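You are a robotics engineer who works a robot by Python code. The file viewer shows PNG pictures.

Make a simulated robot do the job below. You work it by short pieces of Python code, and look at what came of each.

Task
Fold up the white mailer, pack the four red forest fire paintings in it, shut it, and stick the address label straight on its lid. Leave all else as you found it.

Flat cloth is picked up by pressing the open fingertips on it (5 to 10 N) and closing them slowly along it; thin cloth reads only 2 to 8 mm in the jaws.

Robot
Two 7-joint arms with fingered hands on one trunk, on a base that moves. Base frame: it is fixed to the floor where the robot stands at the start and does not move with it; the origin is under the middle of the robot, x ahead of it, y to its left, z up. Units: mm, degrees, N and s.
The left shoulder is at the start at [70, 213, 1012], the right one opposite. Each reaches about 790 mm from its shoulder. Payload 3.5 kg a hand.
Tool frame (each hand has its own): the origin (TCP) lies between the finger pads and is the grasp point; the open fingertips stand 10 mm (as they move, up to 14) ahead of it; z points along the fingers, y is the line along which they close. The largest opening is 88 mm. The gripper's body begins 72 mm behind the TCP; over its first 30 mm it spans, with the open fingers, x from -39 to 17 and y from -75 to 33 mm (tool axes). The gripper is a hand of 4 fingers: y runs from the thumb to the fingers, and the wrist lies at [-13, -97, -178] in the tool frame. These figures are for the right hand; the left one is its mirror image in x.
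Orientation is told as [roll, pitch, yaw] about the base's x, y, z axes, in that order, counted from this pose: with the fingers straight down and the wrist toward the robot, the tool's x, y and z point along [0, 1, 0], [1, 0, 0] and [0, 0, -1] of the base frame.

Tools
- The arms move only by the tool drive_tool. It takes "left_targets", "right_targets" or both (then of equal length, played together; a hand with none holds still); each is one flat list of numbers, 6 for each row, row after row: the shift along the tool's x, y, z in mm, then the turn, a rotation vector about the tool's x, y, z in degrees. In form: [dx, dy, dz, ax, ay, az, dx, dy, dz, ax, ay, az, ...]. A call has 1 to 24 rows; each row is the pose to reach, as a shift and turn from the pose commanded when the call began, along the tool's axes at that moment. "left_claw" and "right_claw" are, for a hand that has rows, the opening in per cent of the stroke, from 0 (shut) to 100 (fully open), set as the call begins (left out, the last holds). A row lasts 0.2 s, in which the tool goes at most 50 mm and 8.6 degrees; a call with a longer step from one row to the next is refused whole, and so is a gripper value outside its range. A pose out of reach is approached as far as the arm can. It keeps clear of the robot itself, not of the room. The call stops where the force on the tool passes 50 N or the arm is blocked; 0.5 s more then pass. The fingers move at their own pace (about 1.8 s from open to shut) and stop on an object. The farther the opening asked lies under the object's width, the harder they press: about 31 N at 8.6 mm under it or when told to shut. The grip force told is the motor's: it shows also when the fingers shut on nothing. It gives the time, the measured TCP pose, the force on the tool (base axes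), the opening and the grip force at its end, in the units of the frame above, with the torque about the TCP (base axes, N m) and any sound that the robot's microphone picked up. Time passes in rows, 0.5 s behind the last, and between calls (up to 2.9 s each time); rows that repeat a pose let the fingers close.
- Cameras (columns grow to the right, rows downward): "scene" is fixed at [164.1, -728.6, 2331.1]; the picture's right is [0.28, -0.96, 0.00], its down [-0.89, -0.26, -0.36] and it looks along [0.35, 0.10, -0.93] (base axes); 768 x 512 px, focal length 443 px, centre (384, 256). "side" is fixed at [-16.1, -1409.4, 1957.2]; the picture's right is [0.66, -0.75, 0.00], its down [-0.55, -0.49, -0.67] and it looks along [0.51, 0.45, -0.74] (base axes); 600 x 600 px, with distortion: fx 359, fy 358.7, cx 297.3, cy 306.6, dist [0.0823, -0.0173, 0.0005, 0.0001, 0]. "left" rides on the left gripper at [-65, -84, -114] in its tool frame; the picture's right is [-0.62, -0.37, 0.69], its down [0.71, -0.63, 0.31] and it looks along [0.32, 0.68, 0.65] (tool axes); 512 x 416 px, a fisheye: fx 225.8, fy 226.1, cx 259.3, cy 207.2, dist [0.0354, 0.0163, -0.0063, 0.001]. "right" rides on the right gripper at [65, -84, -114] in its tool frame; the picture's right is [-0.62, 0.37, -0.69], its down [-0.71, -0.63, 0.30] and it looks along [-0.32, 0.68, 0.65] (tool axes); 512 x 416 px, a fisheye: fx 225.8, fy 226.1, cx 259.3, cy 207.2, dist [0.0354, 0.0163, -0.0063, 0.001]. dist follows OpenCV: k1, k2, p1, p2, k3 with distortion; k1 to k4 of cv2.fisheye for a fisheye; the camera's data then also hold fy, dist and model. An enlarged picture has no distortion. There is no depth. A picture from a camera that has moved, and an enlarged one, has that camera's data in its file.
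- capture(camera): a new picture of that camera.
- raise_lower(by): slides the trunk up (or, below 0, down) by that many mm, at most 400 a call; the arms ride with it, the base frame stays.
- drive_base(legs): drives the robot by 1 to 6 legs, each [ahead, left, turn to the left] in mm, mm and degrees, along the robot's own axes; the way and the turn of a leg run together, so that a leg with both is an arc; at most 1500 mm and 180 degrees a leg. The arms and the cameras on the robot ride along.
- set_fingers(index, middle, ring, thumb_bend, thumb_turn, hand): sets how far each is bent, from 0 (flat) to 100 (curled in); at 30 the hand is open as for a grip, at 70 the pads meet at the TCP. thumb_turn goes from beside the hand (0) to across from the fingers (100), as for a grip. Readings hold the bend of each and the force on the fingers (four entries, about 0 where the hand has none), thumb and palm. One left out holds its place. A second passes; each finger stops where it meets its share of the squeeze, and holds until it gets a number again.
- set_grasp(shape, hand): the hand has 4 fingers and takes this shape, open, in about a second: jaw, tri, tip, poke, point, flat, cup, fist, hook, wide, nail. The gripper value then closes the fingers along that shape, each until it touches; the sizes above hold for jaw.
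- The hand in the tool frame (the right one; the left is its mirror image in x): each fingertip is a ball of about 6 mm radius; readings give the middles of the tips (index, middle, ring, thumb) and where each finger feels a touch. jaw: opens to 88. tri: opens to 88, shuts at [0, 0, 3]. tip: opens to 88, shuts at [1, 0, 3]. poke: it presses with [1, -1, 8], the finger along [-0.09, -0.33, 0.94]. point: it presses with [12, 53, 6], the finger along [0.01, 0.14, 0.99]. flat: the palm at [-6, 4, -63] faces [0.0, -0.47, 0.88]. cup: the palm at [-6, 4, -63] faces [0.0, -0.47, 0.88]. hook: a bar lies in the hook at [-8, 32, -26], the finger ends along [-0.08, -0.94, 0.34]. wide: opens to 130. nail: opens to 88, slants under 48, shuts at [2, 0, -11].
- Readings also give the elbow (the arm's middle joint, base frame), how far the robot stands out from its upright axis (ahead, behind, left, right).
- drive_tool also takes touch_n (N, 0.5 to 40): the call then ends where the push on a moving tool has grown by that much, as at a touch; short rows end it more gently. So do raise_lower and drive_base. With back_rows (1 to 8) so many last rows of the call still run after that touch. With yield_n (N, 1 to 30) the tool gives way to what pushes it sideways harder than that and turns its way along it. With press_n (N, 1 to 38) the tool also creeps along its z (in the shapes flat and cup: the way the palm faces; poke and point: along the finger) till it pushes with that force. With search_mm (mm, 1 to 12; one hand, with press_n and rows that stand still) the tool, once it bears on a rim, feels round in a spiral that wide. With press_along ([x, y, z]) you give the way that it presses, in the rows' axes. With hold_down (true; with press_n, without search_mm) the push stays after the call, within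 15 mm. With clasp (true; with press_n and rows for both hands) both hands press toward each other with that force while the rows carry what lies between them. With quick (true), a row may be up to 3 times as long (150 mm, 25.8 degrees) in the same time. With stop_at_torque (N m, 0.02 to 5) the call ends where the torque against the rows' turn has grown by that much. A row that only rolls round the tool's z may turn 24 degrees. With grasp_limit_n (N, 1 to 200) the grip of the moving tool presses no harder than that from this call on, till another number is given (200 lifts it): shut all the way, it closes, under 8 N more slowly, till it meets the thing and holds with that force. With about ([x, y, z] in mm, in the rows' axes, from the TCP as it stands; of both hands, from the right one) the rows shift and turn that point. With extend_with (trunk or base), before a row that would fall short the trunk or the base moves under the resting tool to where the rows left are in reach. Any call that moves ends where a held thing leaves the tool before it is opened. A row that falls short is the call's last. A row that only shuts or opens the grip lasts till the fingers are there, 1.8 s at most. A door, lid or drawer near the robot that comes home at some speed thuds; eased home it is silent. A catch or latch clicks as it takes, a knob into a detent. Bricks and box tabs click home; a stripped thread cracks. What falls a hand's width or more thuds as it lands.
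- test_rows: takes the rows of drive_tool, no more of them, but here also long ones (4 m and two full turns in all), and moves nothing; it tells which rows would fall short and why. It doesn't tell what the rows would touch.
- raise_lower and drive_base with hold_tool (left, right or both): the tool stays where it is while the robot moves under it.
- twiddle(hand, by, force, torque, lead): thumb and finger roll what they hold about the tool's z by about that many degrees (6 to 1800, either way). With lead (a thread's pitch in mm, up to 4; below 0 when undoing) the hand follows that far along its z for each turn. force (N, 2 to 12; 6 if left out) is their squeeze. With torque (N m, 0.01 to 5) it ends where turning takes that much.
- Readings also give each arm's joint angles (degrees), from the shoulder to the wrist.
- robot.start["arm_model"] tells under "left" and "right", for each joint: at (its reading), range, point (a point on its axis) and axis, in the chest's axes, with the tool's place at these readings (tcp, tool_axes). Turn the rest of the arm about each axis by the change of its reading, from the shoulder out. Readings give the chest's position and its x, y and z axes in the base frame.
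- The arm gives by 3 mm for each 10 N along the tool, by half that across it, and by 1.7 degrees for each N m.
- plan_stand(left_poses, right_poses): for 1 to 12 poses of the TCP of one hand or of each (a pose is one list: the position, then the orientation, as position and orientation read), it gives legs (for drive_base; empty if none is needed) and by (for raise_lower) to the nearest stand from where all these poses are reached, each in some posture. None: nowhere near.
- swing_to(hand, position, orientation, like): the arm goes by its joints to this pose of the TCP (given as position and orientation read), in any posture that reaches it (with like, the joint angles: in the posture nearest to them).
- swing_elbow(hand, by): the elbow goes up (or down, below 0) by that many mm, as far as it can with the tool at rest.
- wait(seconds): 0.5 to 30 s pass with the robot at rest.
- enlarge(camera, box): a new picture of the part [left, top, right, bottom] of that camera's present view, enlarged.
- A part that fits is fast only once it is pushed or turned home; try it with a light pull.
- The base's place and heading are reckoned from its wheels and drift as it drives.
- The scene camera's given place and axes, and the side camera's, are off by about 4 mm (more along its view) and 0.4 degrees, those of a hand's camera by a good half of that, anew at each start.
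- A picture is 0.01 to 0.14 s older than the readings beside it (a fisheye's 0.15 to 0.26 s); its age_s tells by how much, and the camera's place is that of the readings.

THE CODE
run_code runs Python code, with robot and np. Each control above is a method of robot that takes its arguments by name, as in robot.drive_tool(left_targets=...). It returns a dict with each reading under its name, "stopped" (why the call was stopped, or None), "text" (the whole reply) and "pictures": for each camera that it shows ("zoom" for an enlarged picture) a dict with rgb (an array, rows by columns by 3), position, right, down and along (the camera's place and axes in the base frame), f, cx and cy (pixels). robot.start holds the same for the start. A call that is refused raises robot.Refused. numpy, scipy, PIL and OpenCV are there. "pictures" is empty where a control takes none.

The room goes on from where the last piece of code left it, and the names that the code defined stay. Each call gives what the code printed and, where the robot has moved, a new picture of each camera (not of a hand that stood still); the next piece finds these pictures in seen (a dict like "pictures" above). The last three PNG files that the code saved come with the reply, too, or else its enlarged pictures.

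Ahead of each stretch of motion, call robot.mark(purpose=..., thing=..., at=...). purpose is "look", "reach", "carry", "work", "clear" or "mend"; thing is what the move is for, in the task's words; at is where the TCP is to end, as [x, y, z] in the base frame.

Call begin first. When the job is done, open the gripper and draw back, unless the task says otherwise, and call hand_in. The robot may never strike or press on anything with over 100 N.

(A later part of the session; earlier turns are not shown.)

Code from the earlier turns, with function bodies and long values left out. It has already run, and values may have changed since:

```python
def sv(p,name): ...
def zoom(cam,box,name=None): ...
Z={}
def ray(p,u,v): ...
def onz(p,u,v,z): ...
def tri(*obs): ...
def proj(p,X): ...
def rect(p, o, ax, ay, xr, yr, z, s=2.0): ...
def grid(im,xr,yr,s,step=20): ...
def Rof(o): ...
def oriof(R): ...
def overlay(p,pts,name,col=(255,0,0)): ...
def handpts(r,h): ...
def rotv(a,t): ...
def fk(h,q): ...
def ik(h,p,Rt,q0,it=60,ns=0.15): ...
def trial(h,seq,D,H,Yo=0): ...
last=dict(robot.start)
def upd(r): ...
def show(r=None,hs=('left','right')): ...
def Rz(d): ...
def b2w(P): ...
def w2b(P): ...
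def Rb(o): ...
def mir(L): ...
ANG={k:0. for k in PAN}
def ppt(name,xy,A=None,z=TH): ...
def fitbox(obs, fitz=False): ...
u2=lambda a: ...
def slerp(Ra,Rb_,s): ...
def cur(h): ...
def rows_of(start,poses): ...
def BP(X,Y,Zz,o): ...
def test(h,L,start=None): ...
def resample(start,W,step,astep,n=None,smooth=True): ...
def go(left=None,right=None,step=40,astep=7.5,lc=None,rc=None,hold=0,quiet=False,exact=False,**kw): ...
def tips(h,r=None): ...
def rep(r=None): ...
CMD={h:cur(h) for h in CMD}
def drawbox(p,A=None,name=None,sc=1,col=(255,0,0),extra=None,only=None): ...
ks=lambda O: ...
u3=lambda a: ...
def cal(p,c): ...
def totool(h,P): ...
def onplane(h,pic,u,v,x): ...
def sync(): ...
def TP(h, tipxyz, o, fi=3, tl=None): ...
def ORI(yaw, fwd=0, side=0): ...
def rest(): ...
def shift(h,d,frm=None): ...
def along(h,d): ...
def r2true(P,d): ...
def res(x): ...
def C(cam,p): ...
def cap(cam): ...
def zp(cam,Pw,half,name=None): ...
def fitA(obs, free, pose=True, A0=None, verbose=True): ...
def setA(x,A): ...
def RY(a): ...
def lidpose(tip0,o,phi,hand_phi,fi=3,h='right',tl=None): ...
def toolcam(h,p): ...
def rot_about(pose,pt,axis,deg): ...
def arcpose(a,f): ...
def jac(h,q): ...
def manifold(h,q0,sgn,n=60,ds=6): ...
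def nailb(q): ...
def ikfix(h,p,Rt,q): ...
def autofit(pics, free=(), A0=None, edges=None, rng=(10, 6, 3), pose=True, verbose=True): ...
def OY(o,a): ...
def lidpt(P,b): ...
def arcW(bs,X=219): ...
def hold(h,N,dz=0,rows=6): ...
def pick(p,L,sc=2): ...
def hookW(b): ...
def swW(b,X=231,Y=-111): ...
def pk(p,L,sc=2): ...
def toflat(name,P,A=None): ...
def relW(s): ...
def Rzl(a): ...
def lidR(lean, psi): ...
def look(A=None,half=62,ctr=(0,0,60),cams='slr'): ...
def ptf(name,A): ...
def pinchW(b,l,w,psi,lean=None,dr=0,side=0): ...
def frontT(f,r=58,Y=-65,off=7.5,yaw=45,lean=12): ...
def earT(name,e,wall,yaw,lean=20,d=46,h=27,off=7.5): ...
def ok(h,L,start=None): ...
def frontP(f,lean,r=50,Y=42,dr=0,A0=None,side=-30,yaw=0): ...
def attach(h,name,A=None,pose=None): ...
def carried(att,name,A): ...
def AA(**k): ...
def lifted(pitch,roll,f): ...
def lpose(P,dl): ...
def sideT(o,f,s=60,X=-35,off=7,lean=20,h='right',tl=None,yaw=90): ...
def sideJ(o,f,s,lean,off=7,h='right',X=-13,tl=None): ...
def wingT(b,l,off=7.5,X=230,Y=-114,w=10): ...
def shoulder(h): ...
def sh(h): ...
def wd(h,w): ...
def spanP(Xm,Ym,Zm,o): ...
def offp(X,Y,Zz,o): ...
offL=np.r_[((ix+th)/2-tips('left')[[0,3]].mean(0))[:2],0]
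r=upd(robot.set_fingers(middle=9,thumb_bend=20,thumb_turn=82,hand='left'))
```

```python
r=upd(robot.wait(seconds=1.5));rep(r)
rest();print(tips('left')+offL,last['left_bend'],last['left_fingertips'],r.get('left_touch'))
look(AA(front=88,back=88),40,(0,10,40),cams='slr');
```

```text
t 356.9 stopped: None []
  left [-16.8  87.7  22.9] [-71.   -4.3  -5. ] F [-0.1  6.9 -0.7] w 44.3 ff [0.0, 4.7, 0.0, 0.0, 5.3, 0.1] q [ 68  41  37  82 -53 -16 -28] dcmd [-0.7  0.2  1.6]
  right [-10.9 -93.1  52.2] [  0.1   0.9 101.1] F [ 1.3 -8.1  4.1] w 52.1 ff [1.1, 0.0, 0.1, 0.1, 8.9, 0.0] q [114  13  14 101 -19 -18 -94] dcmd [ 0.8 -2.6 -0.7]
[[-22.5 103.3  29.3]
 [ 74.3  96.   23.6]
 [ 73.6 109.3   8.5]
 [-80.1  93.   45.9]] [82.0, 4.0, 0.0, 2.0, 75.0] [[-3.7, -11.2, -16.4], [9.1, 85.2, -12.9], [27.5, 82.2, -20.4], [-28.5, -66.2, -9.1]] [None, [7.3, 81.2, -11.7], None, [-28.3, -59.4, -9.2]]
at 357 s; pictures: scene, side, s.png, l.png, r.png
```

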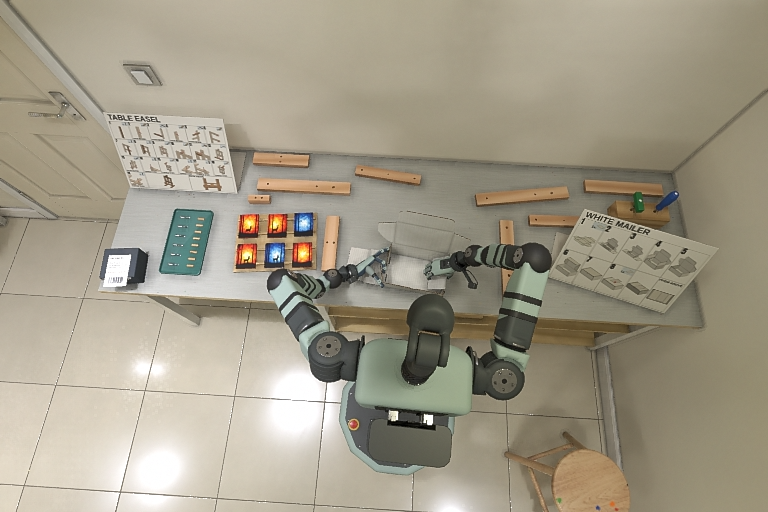

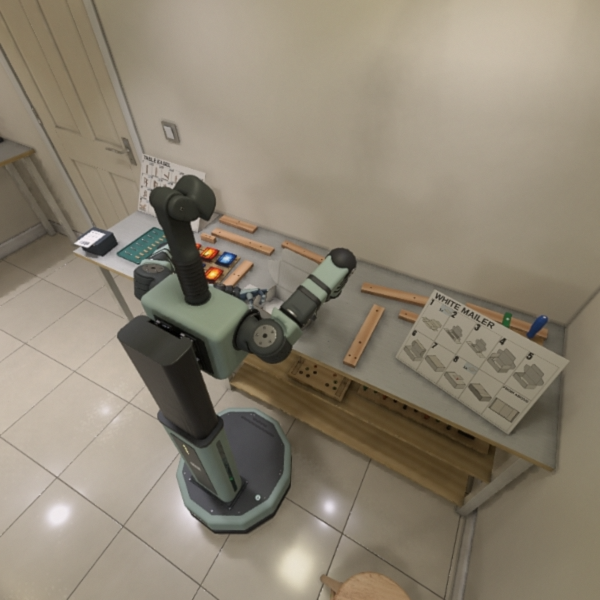

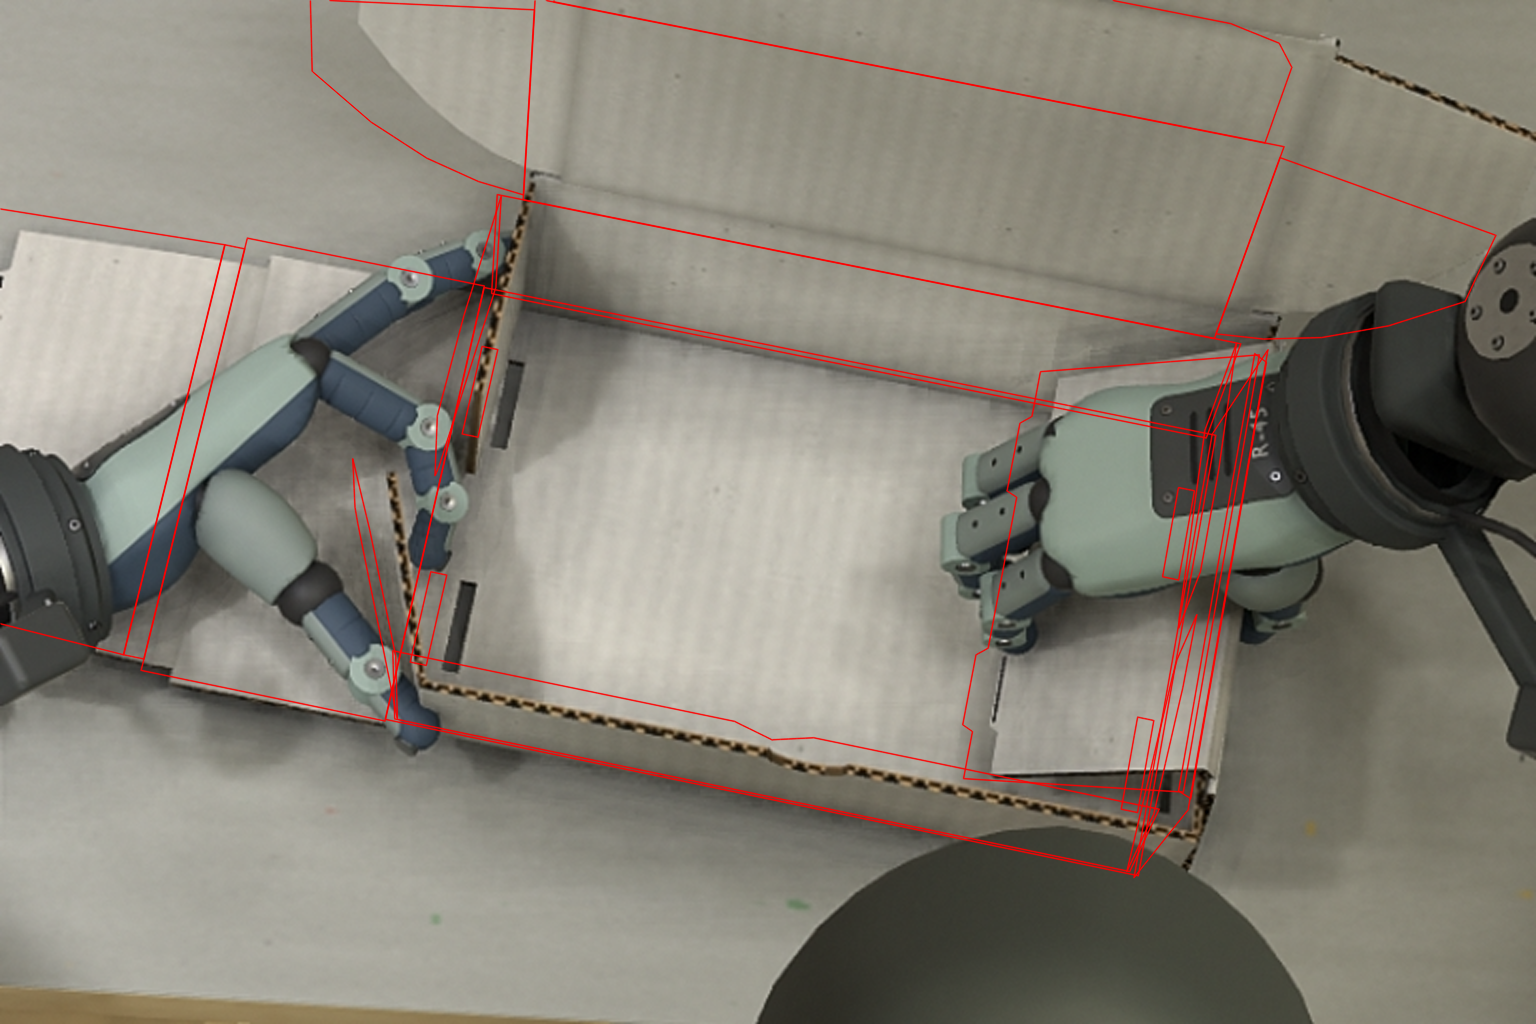

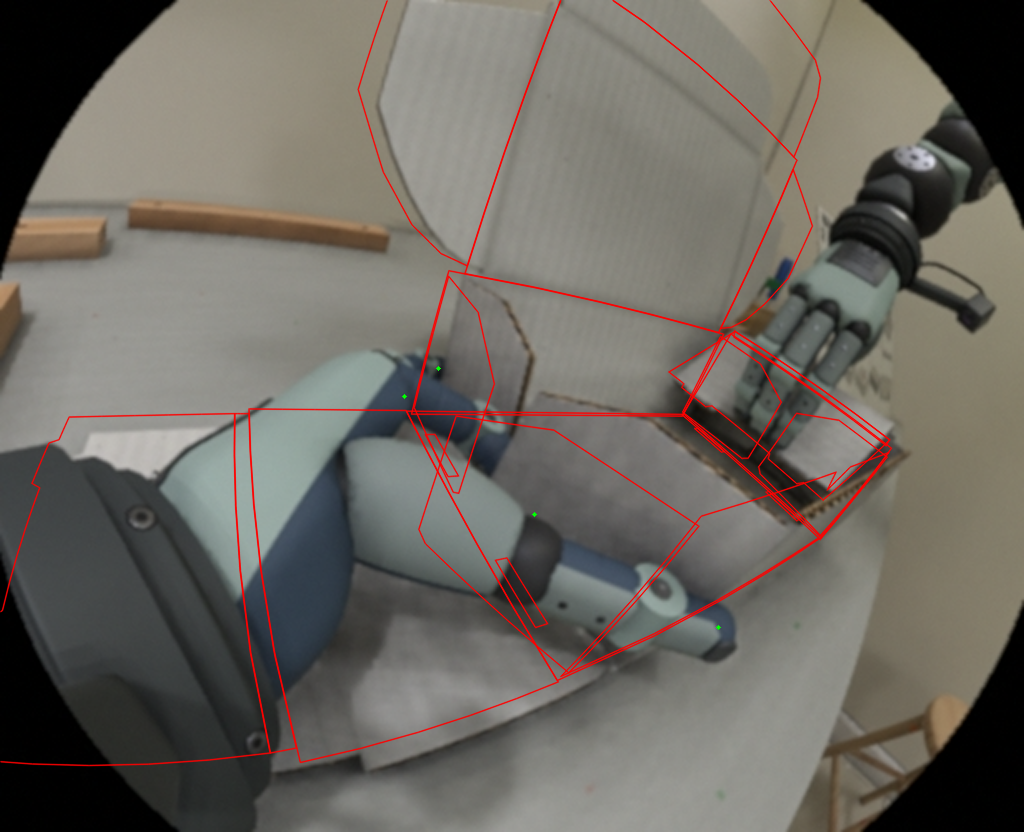

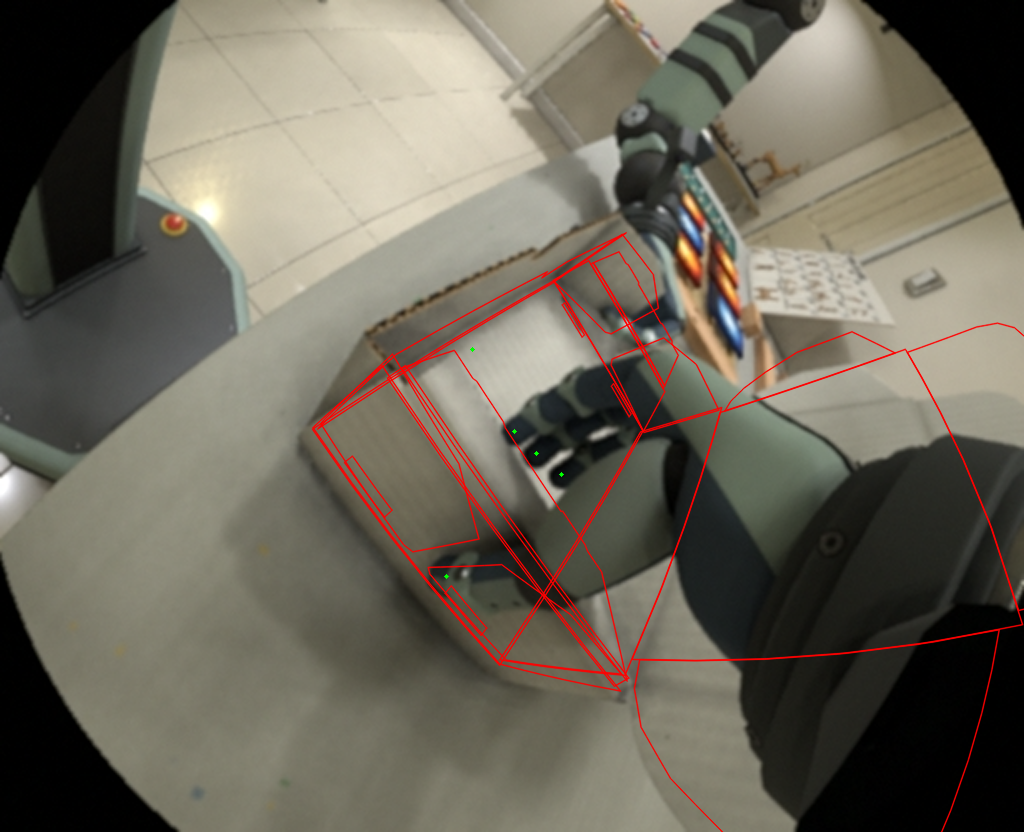

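```python
c=tips('left')[1]
W=[shift('left',[0,d,0],rot_about(CMD['left'],c,[0,-1,0],a)) for d,a in ((1.5,0.6),(3,1.2),(4.5,1.8),(4.5,1.8),(4.5,1.8))]
r=go(left=W,exact=True)
rest();print(tips('left')+offL,last['left_bend'],last['left_fingertips'],r.get('left_touch'))
look(AA(front=88,back=88),40,(0,10,40),cams='sl');p2=zoom('right',[150,130,250,230],'b.png')
```

```text
t 358.4 stopped: None ["left joints allow a turn about the tool's z of: [30.0, -180.0]"]
  left [-16.3  91.5  19.7] [-70.8  -6.   -4.8] F [-0.4  6.7  0.2] w 44.7 ff [0.1, 4.2, 0.0, 0.1, 5.5, 0.1] q [ 67  41  37  80 -54 -16 -29] dcmd [-0.4 -0.8  1.1]
  right [-12.3 -92.5  51.4] [  0.1   0.8 101.1] F [-0.2 -7.1  1.4] w 49.1 ff [0.9, 0.1, 0.0, 0.0, 7.7, 0.0] q [114  13  14 101 -19 -18 -94] dcmd [-0.9 -1.7 -1.4]
[[-21.9 106.4  25.7]
 [ 73.5  98.8  21.4]
 [ 74.8 112.5   7.5]
 [-79.   96.7  42. ]] [82.0, 5.0, 0.0, 1.0, 75.0] [[-3.7, -11.2, -16.4], [9.8, 83.5, -12.0], [27.5, 82.2, -20.4], [-29.3, -65.3, -10.1]] [None, [6.9, 80.4, -11.2], None, [-28.6, -60.5, -9.4]]
at 358 s; pictures: scene, right, left, side, s.png, l.png, b.png
```

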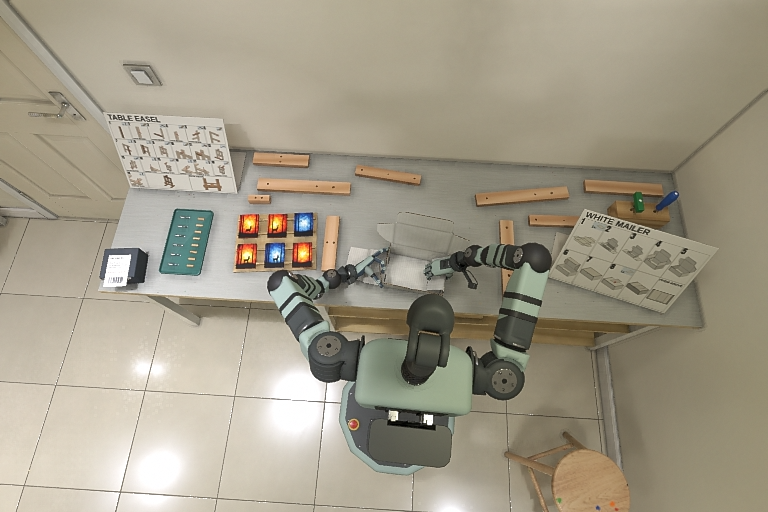

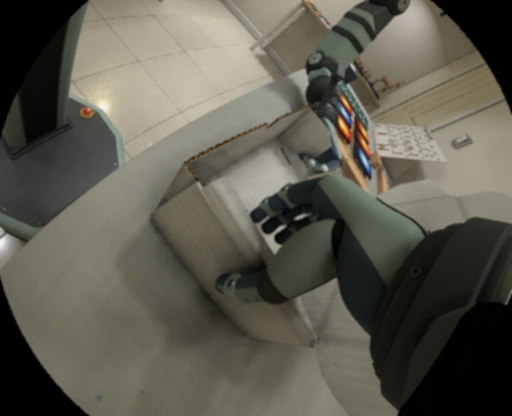

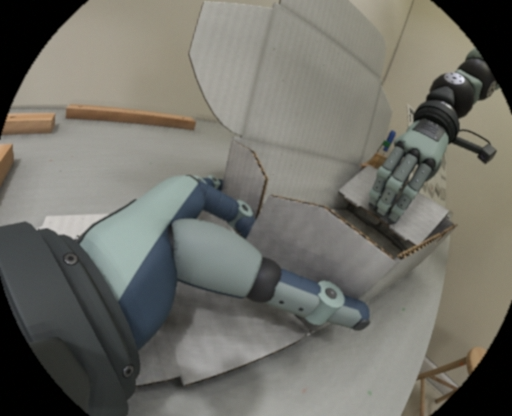

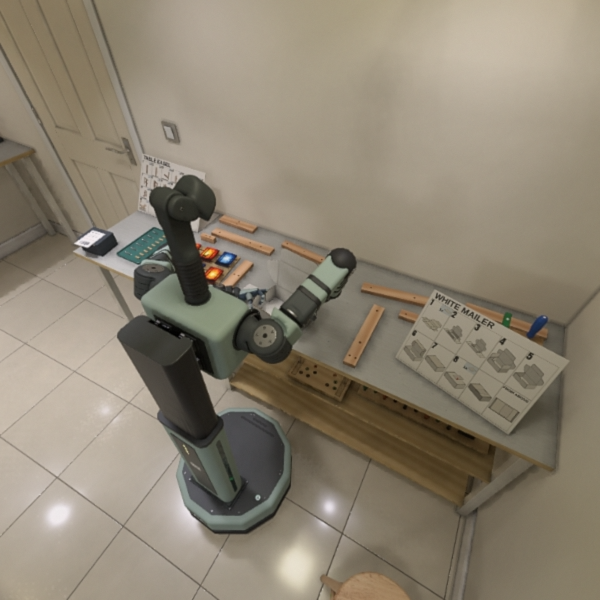

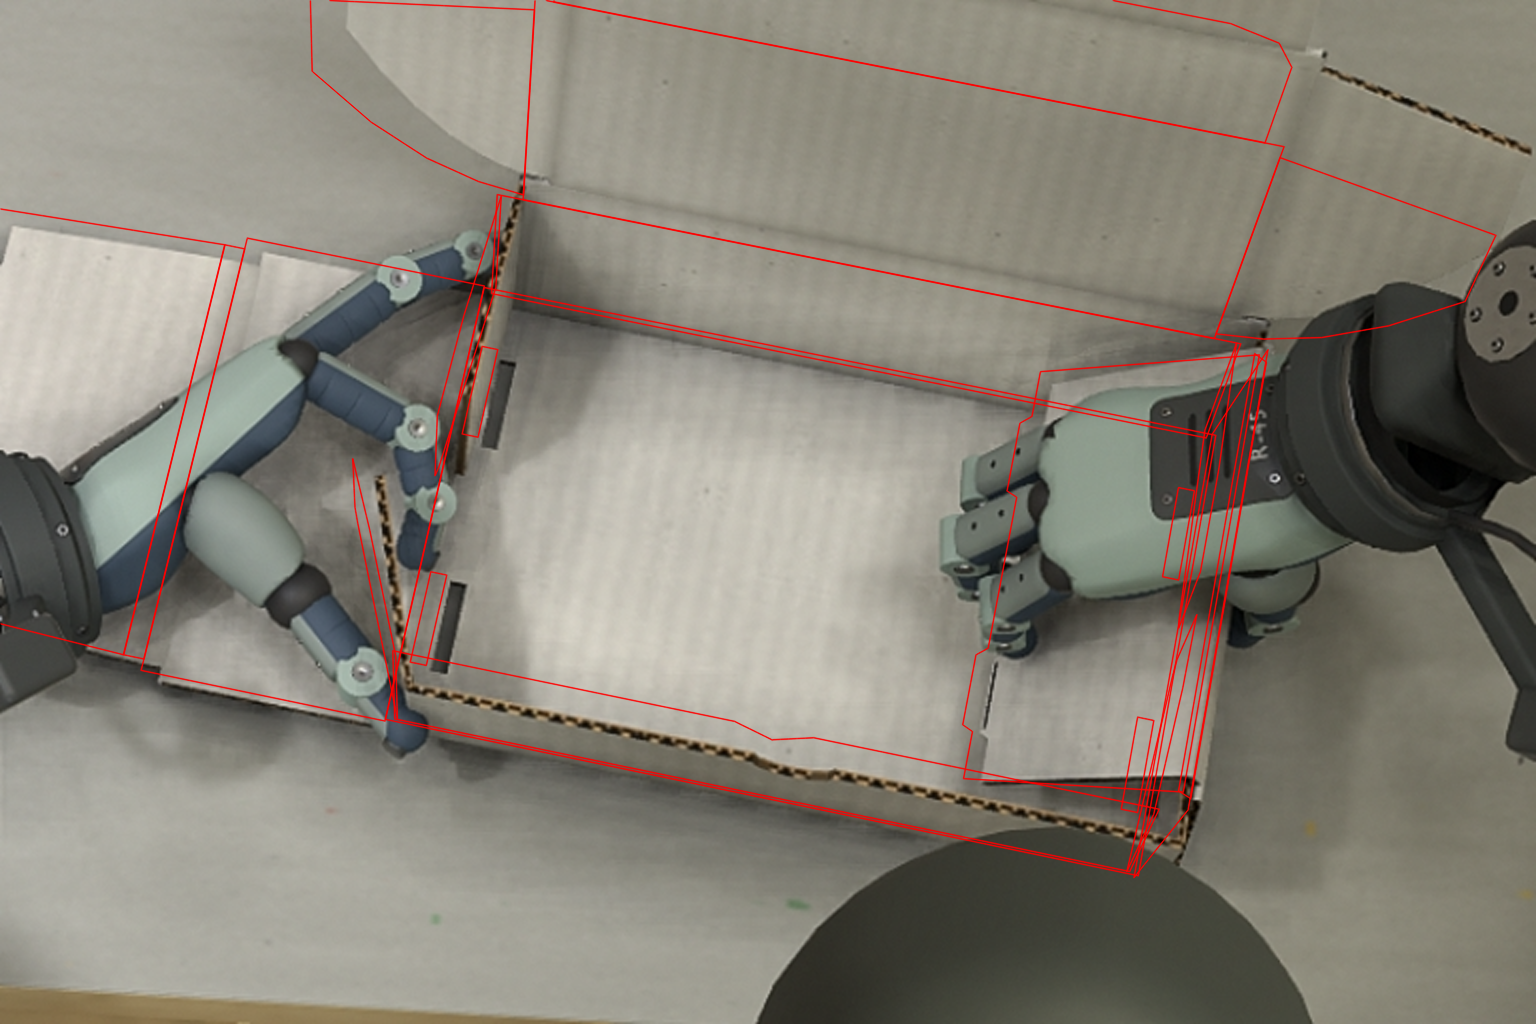

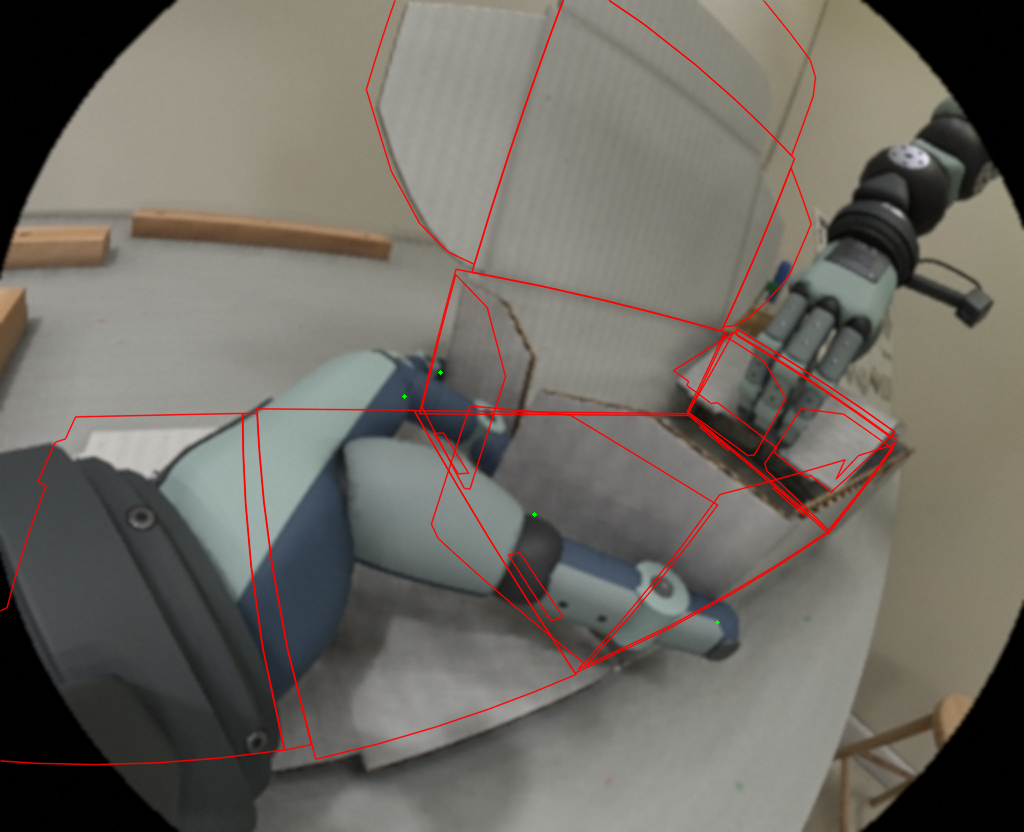

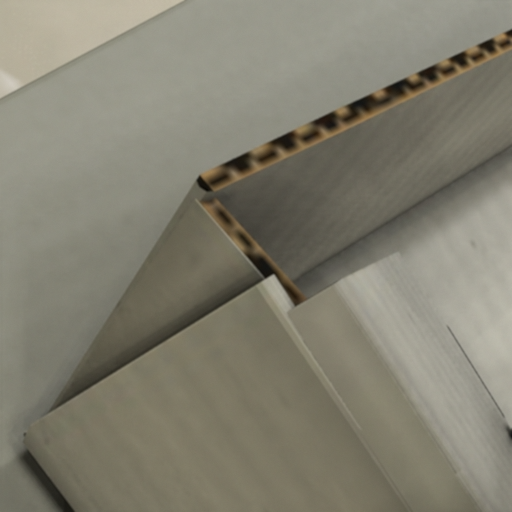

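```python
obs=pk(Z['s'],[(499,405,'bottom',(35.2,102)),(447,628,'bottom',(-35.2,102)),(263,254,'outL',(67.5,177.9)),(160,681,'outL',(-67.5,177.9)),(12,227,'inL',(61.1,251.4)),(523,176,'back',(135.5,105)),(408,689,'front',(-135.5,105)),(797,775,'front',(-125.2,0)),(1186,845,'front',(-135.5,-105)),(1267,320,'back',(135.5,-105)),(1530,152,'wingR',(238,-157.2)),(1051,385,'inR',(61.1,-251.4)),(984,783,'inR',(-61.1,-251.4)),(1199,799,'outR',(-67.5,-177.9))])
obs+=pk(Z['l'],[(795,515,'front',(-135.5,105)),(405,3,'wingL',(238,157.2)),(367,768,'outL',(-67.5,177.9)),(912,451,'front',(-135.5,-105))])
obs+=pk(p2,[(203,184,'front',(-135.5,-105)),(28,436,'outR',(-67.5,-107.5)),(268,281,'outR',(-67.5,-177.9))],sc=1) if False else []
x,A1=fitA(obs,['front','back','lid','outR','inR','roll','pitch','dz'],A0=ANG,pose=True)
x,A1=fitA(obs,['front','back','lid','outR','inR','pitch'],A0=ANG,pose=True)
setA(x,A1);rest();print(tips('right'),w2b(CMD['right'][0]),last['right_fingertips'])
```

```text
pose [ 705.4 -717.     4.1] angles {'front': 77.6, 'back': 81.1, 'lid': 1.2, 'outR': 89.7, 'inR': 83.0, 'roll': 0.6, 'pitch': 2.8, 'dz': 0.8} 
res [-0.4  0.3  0.7  0.5 -0.   0.6  0.6  0.4 -0.3  0.1  0.4  0.1  1.2  1.4 -0.5  0.1 -0.5  0.7 -0.2 -0.1  0.8  0.2  0.1  0.  -0.3  0.4  0.3 -0.1 -0.2 -0.9 -1.  -0.7 -2.4 -1.7 -0.6 -0.7]
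pose [ 706.  -717.4    4.1] angles {'front': 77.8, 'back': 81.2, 'lid': 1.7, 'outR': 89.6, 'inR': 83.0, 'pitch': 2.5} 
res [ 0.2  0.3  1.2  0.6  0.7  0.8  1.2  0.7  0.7  0.6  0.3  0.5  0.9  1.5 -0.9  0.  -0.9  0.3 -0.3 -0.4 -0.4  0.8  0.4 -0.4 -0.3  0.3 -0.1 -0.2 -2.2  0.8 -2.6  0.3 -2.6 -1.6 -1.  -0.8]
[[ -21.7  -52.7   47.5]
 [  -8.6  -49.9   47.6]
 [   4.8  -46.9   50.4]
 [  -5.8 -112.4   49.6]] [-11.4 -82.7  51.3] [[4.6, 31.4, 3.3], [-8.8, 31.7, 3.1], [-22.5, 32.2, 0.3], [0.0, -30.2, 2.2]]
at 358 s; pictures: none, as the robot has not moved
```

```python
c=tips('left')[1]
W=[shift('left',[0,d,0],rot_about(CMD['left'],c,[0,-1,0],a)) for d,a in ((2,0.5),(4,1.0),(6,1.5),(6.5,1.8),(6.5,1.8),(6.5,1.8),(6.5,1.8))]
r=go(left=W,exact=True)
rest();print(tips('left')+offL,last['left_bend'],last['left_fingertips'],r.get('left_touch'),last['right_fingertips'])
look(AA(front=88,back=88,pitch=0),40,(0,10,40),cams='sl');p2=zoom('right',[150,130,250,230],'b.png')
```

```text
t 360.3 stopped: None ["left joints allow a turn about the tool's z of: [30.0, -180.0]"]
  left [-14.4 102.9  18.2] [-70.5  -7.7  -5.6] F [0.6 1.9 1.4] w 44.4 ff [0.1, 3.3, 0.0, 0.0, 1.4, 0.0] q [ 66  41  38  78 -56 -17 -30] dcmd [-2.1 -1.7  2.9]
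  right [-11.9 -82.8  52.1] [  0.1   0.3 100.7] F [-1.3 -1.5 -0.6] w 49.1 ff [0.7, 0.0, 0.0, 0.0, 2.2, 0.0] q [114  13  14 101 -19 -18 -94] dcmd [-0.6 -0.2  0.8]
[[-20.1 119.   25.2]
 [ 71.9 108.7  24.1]
 [ 77.2 124.   10.1]
 [-75.9 108.5  44.1]] [82.0, 7.0, 0.0, 0.0, 76.0] [[-3.7, -11.2, -16.4], [8.7, 80.4, -10.4], [27.5, 82.2, -20.4], [-33.6, -62.7, -10.4]] [None, [8.1, 77.1, -9.9], None, [-32.9, -58.5, -8.9]] [[4.6, 31.4, 3.3], [-8.8, 31.7, 3.1], [-22.5, 32.2, 0.3], [-0.4, -31.1, 2.0]]
at 361 s; pictures: scene, left, side, s.png, l.png, b.png
```

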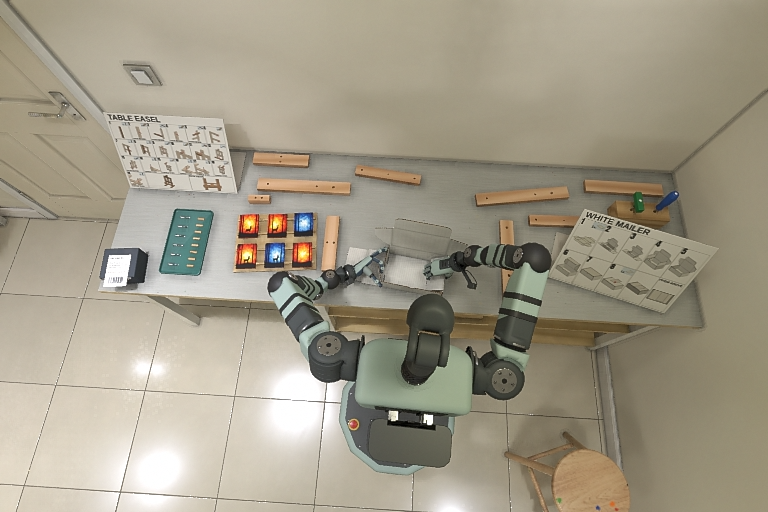

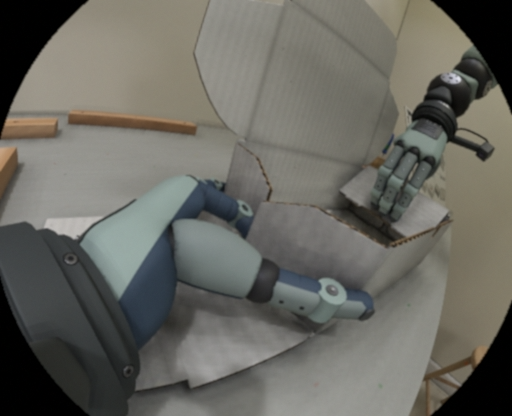

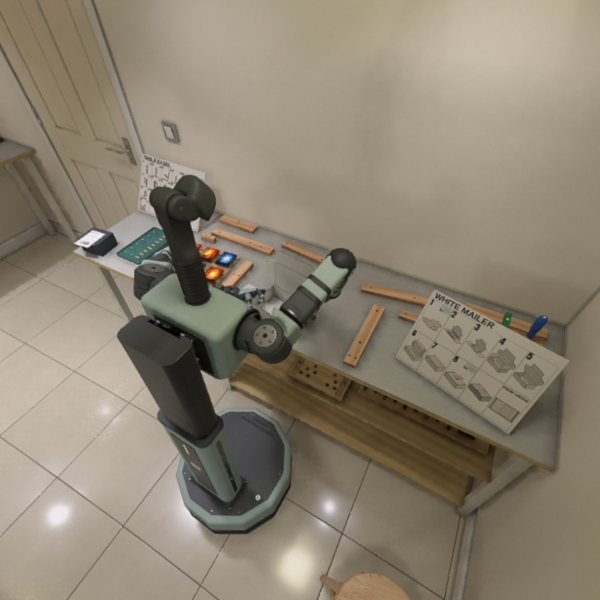

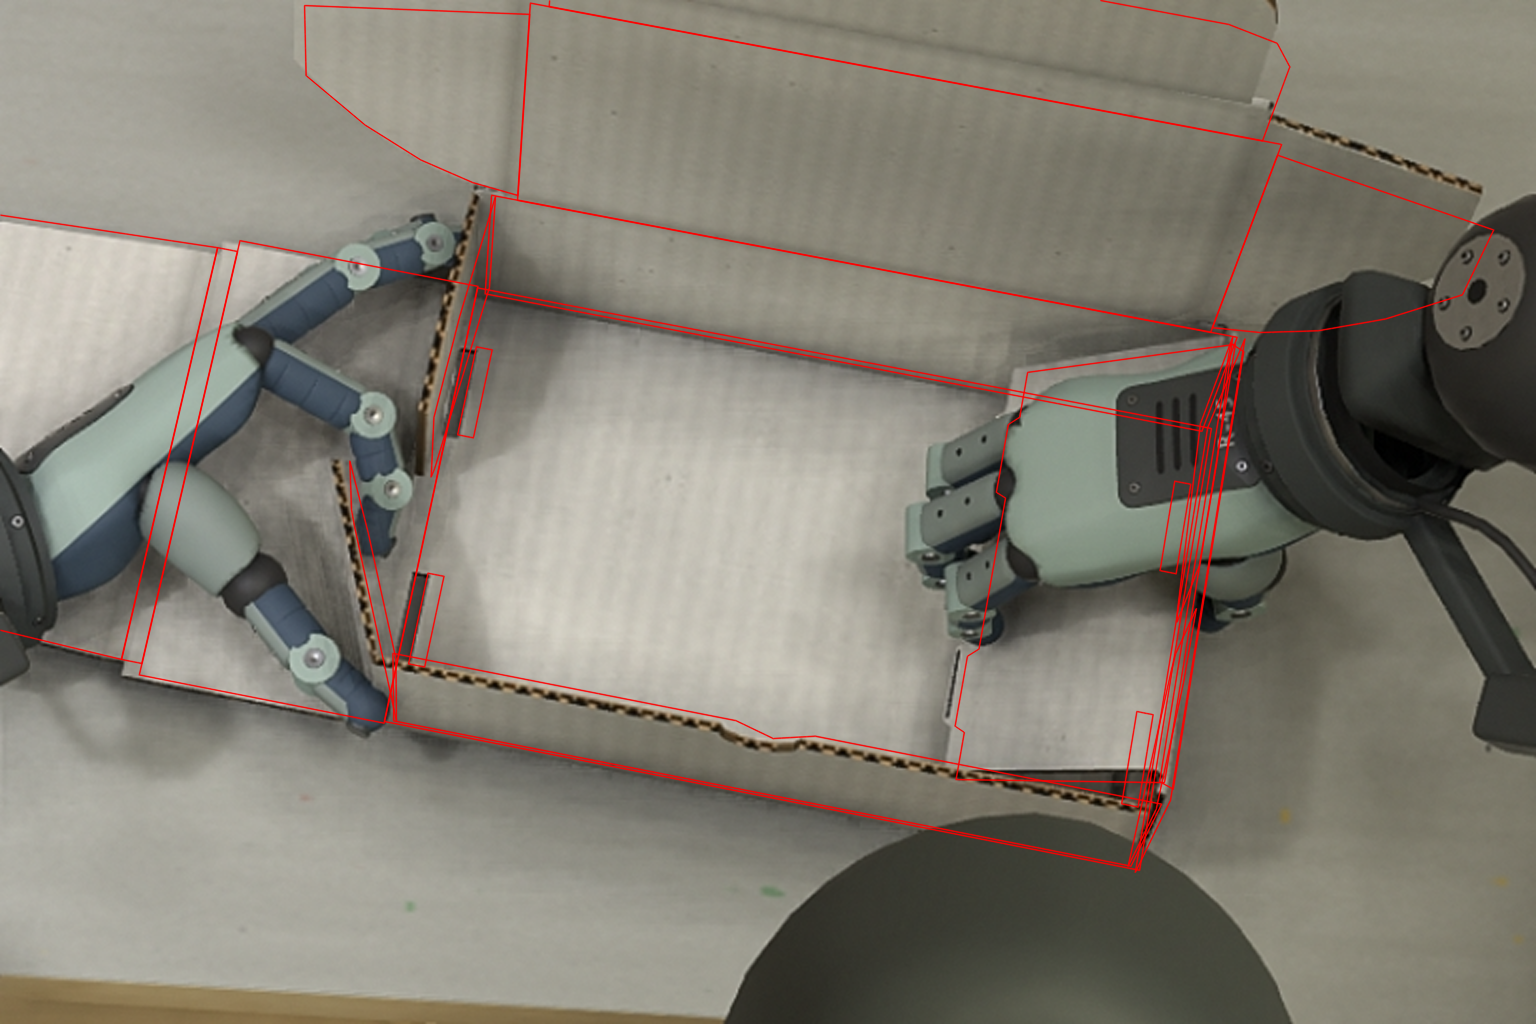

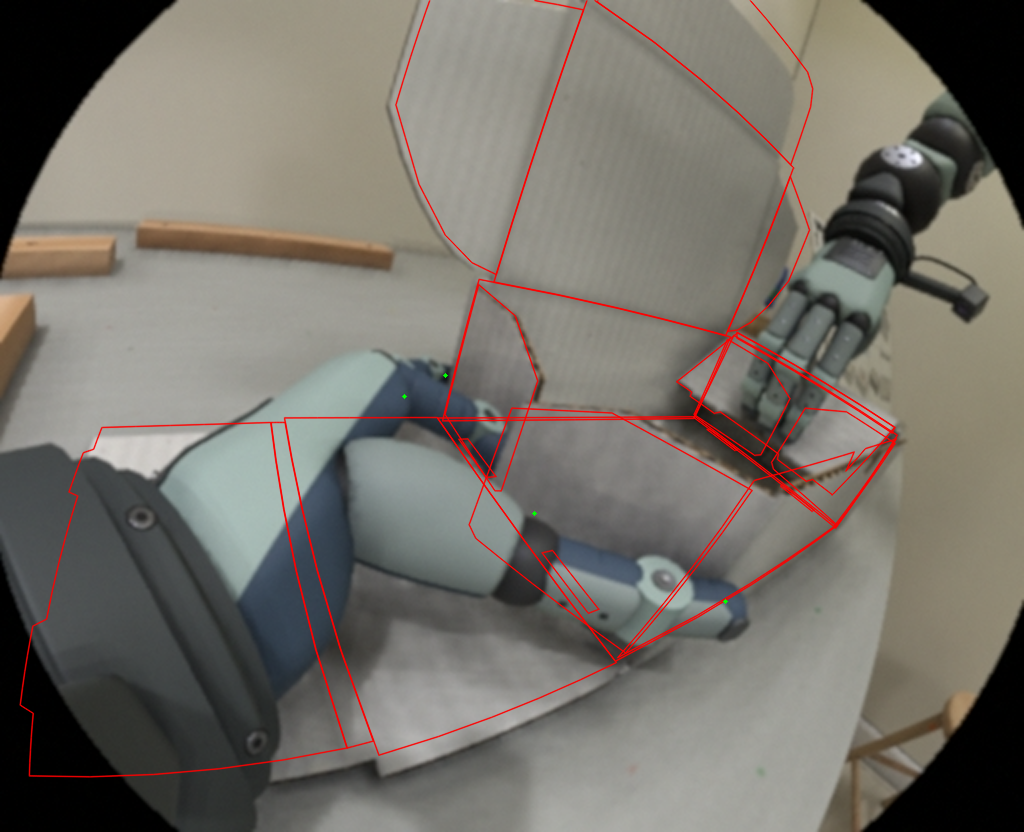

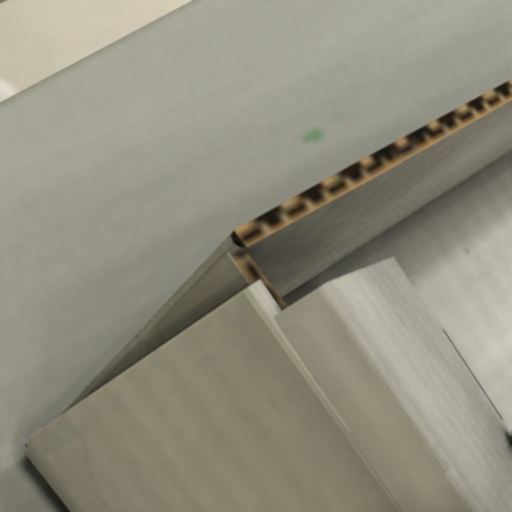

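```python
obs=pk(Z['s'],[(459,394,'bottom',(35.2,102)),(412,617,'bottom',(-35.2,102)),(223,241,'outL',(67.5,177.9)),(123,675,'outL',(-67.5,177.9)),(477,187,'back',(135.5,105)),(376,662,'front',(-135.5,105)),(764,748,'front',(-125.2,0)),(1151,810,'front',(-135.5,-105)),(1227,326,'back',(135.5,-105)),(1481,190,'wingR',(238,-157.2)),(1013,370,'inR',(61.1,-251.4)),(946,766,'inR',(-61.1,-251.4))])
x,A1=fitA(obs,['front','back','lid','inR'],A0=AA(pitch=0,outR=89.5),pose=True)
setA(x,A1);rest();print(tips('right'),w2b(CMD['right'][0]))
y0=w2b(CMD['right'][0])[1]
WR=[BP(-10,y,z,ORI(w)) for y,z,w in [(-90,47,99),(-94,42,97),(-98,39,95),(-101,37,93.5),(-103.5,36,92),(-104.5,36,91),(-104.5,36,90)]];WR+=[WR[-1]]*4
assert ok('right',WR)
robot.mark(purpose='work',thing='right side wall of the mailer (roll it home)',at=WR[-1][0].tolist())
r=go(right=WR,exact=True,rc=0,grasp_limit_n=14)
rest();print(tips('right'),last['right_fingertips'],r.get('right_touch'))
look(AA(outR=90,topR=90,inR=90),40,(0,-10,40),cams='s');p2=zoom('right',[170,110,270,210],'b.png')
```

```text
pose [ 706.  -713.7    4.5] angles {'front': 85.2, 'back': 86.5, 'lid': -0.9, 'inR': 83.1} 
res [ 0.4 -1.   0.3  0.5  0.5  0.   1.2  0.2  0.   0.3  0.6  0.6 -1.2 -0.8 -0.8 -0.1 -1.1 -0.4  0.2  0.   0.1 -0.8 -0.4  2.4]
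[[ -22.4  -54.4   47.6]
 [  -9.3  -51.7   47.7]
 [   4.1  -48.7   50.5]
 [  -6.4 -115.    49.5]] [-12.3 -84.4  51.2]
t 363.1 stopped: None ["right joints allow a turn about the tool's z of: [300.0, -110.0]"]
  left [-13.  100.9  17.3] [-70.7  -7.6  -6.2] F [-0.5  1.9  0.4] w 46.6 ff [0.3, 0.4, 0.0, 0.0, 2.8, 0.0] q [ 65  41  38  78 -57 -18 -29] dcmd [-0.2  1.1 -0.4]
  right [ -10.  -108.1   35.9] [ 0.2  0.3 90.2] F [ 0.4 -2.1  1.9] w 18.1 ff [3.5, 2.5, 1.4, 0.0, 11.4, 0.0] q [112  17  12 104 -19 -11 -92] dcmd [-0.  -3.6 -0.1]
[[ -15.8  -94.5   33.4]
 [  -1.4  -92.7   32.4]
 [  12.3  -91.8   35.7]
 [  -9.9 -119.6   33.5]] [[5.2, 11.6, 2.1], [-9.2, 13.3, 3.0], [-22.9, 14.2, -0.3], [-0.6, -13.5, 2.1]] [[5.5, 7.7, 2.6], [-9.1, 9.0, 4.0], [-23.2, 9.0, 0.9], [-0.2, -8.7, 1.6]]
at 363 s; pictures: scene, right, side, s.png, b.png
```

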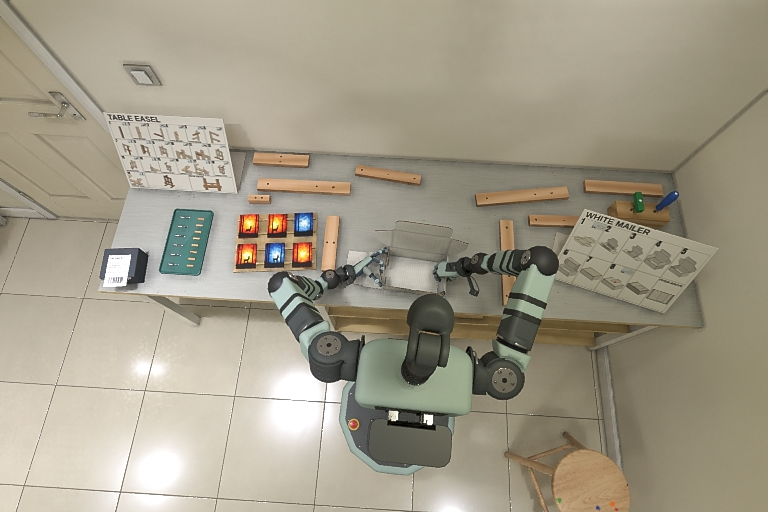

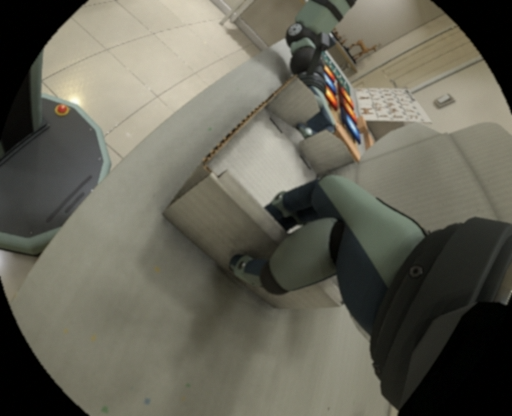

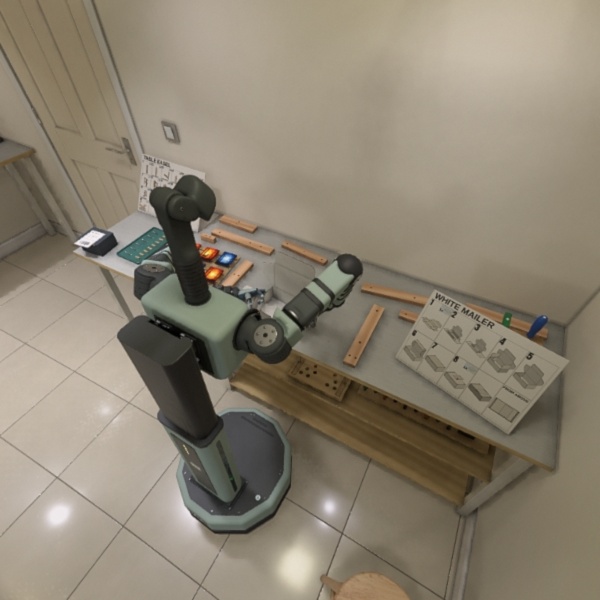

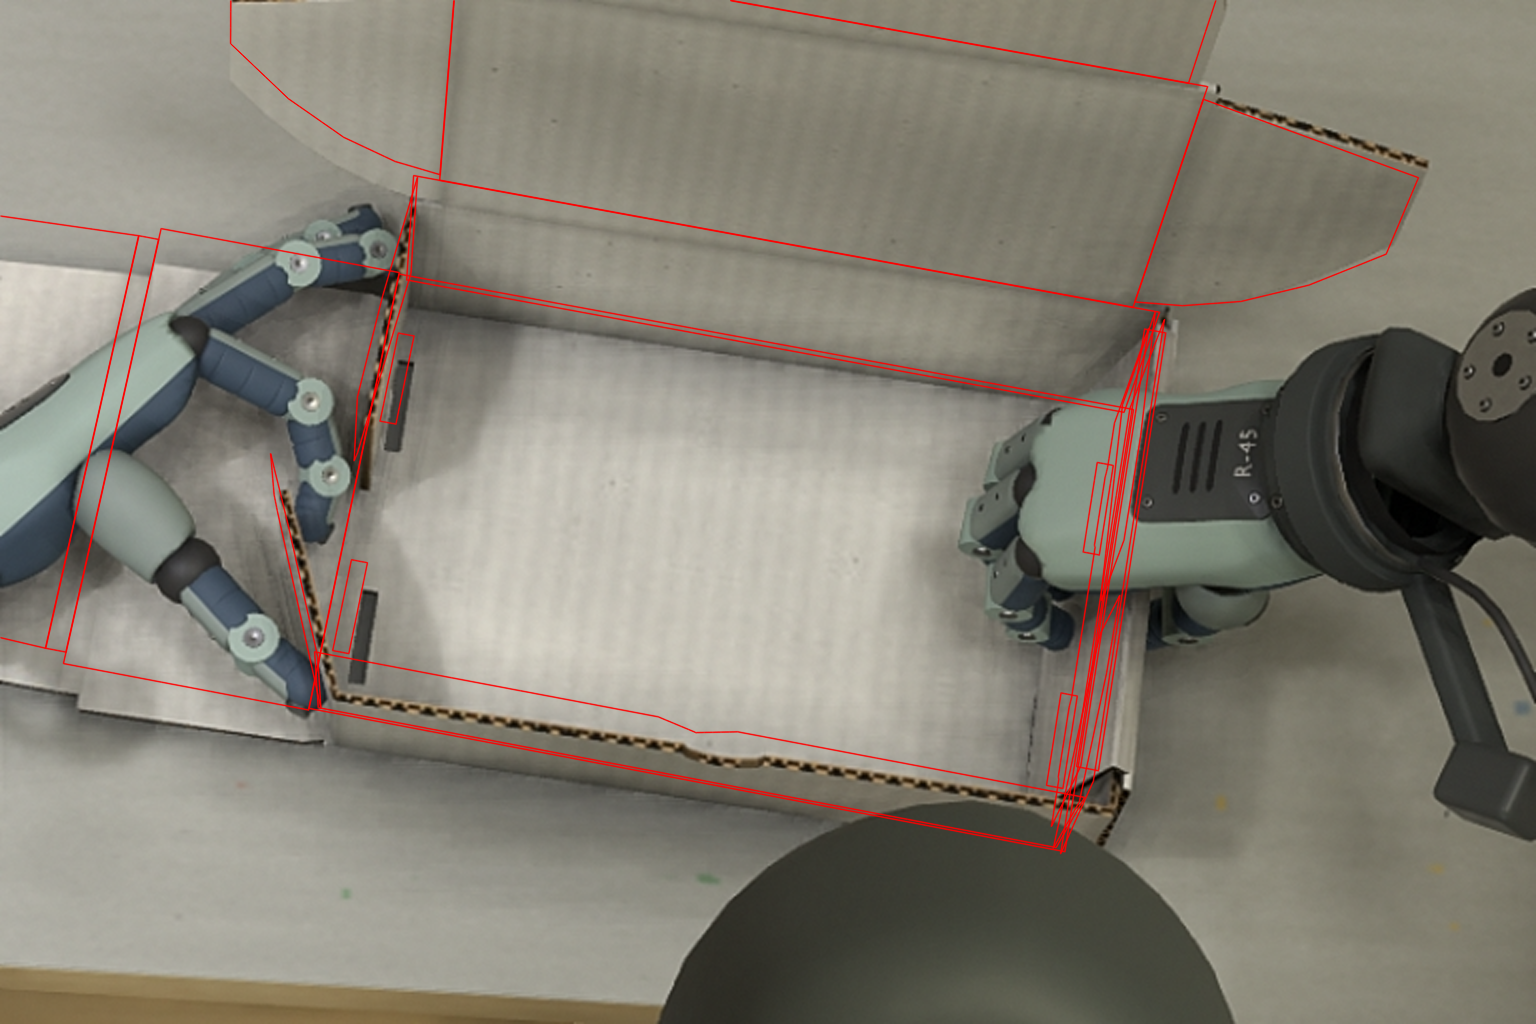

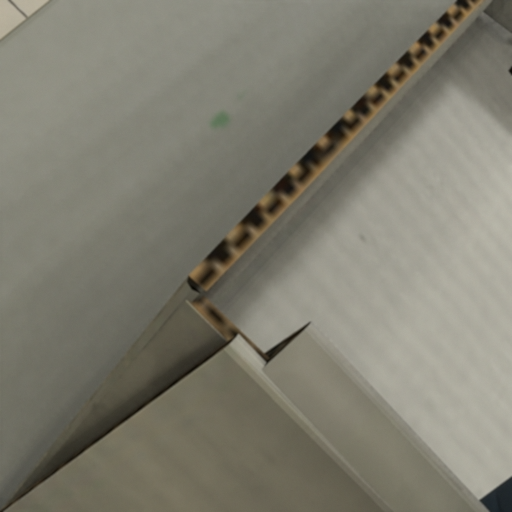

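```python
obs=pk(Z['s'],[(399,406,'bottom',(35.2,102)),(363,637,'bottom',(-35.2,102)),(79,710,'outL',(-67.5,177.9)),(336,696,'front',(-135.5,105)),(724,764,'front',(-125.2,0)),(1116,811,'front',(-135.5,-105)),(1167,310,'back',(135.5,-105)),(1428,164,'wingR',(238,-157.2)),(1131,791,'outR',(-67.5,-177.9)),(1176,322,'outR',(67.5,-177.9))])
x,A1=fitA(obs,['front','back','lid','outR'],A0=AA(pitch=0,outR=89.5),pose=True)
setA(x,A1);rest();print(tips('right'))
p1=zp('scene',b2w([-45,-100,35]),10,'a.png')
p3=zoom('left',[330,140,470,280],'c.png')
p4=zp('side',b2w([0,-60,35]),22,'d.png')
```

```text
pose [ 701.7 -719.1    6.9] angles {'front': 83.3, 'back': 85.4, 'lid': -0.4, 'outR': 88.4} 
res [ 1.1  0.9  0.9  0.8  0.8 -0.4 -0.   0.2 -0.9 -0.8 -1.   0.2 -0.2 -0.  -0.7 -0.  -0.6 -0.9  0.7  0.1]
[[ -14.8  -88.9   33.4]
 [  -0.4  -87.8   32.4]
 [  13.4  -87.4   35.7]
 [ -10.  -114.2   33.5]]
at 363 s; pictures: a.png, c.png, d.png
```

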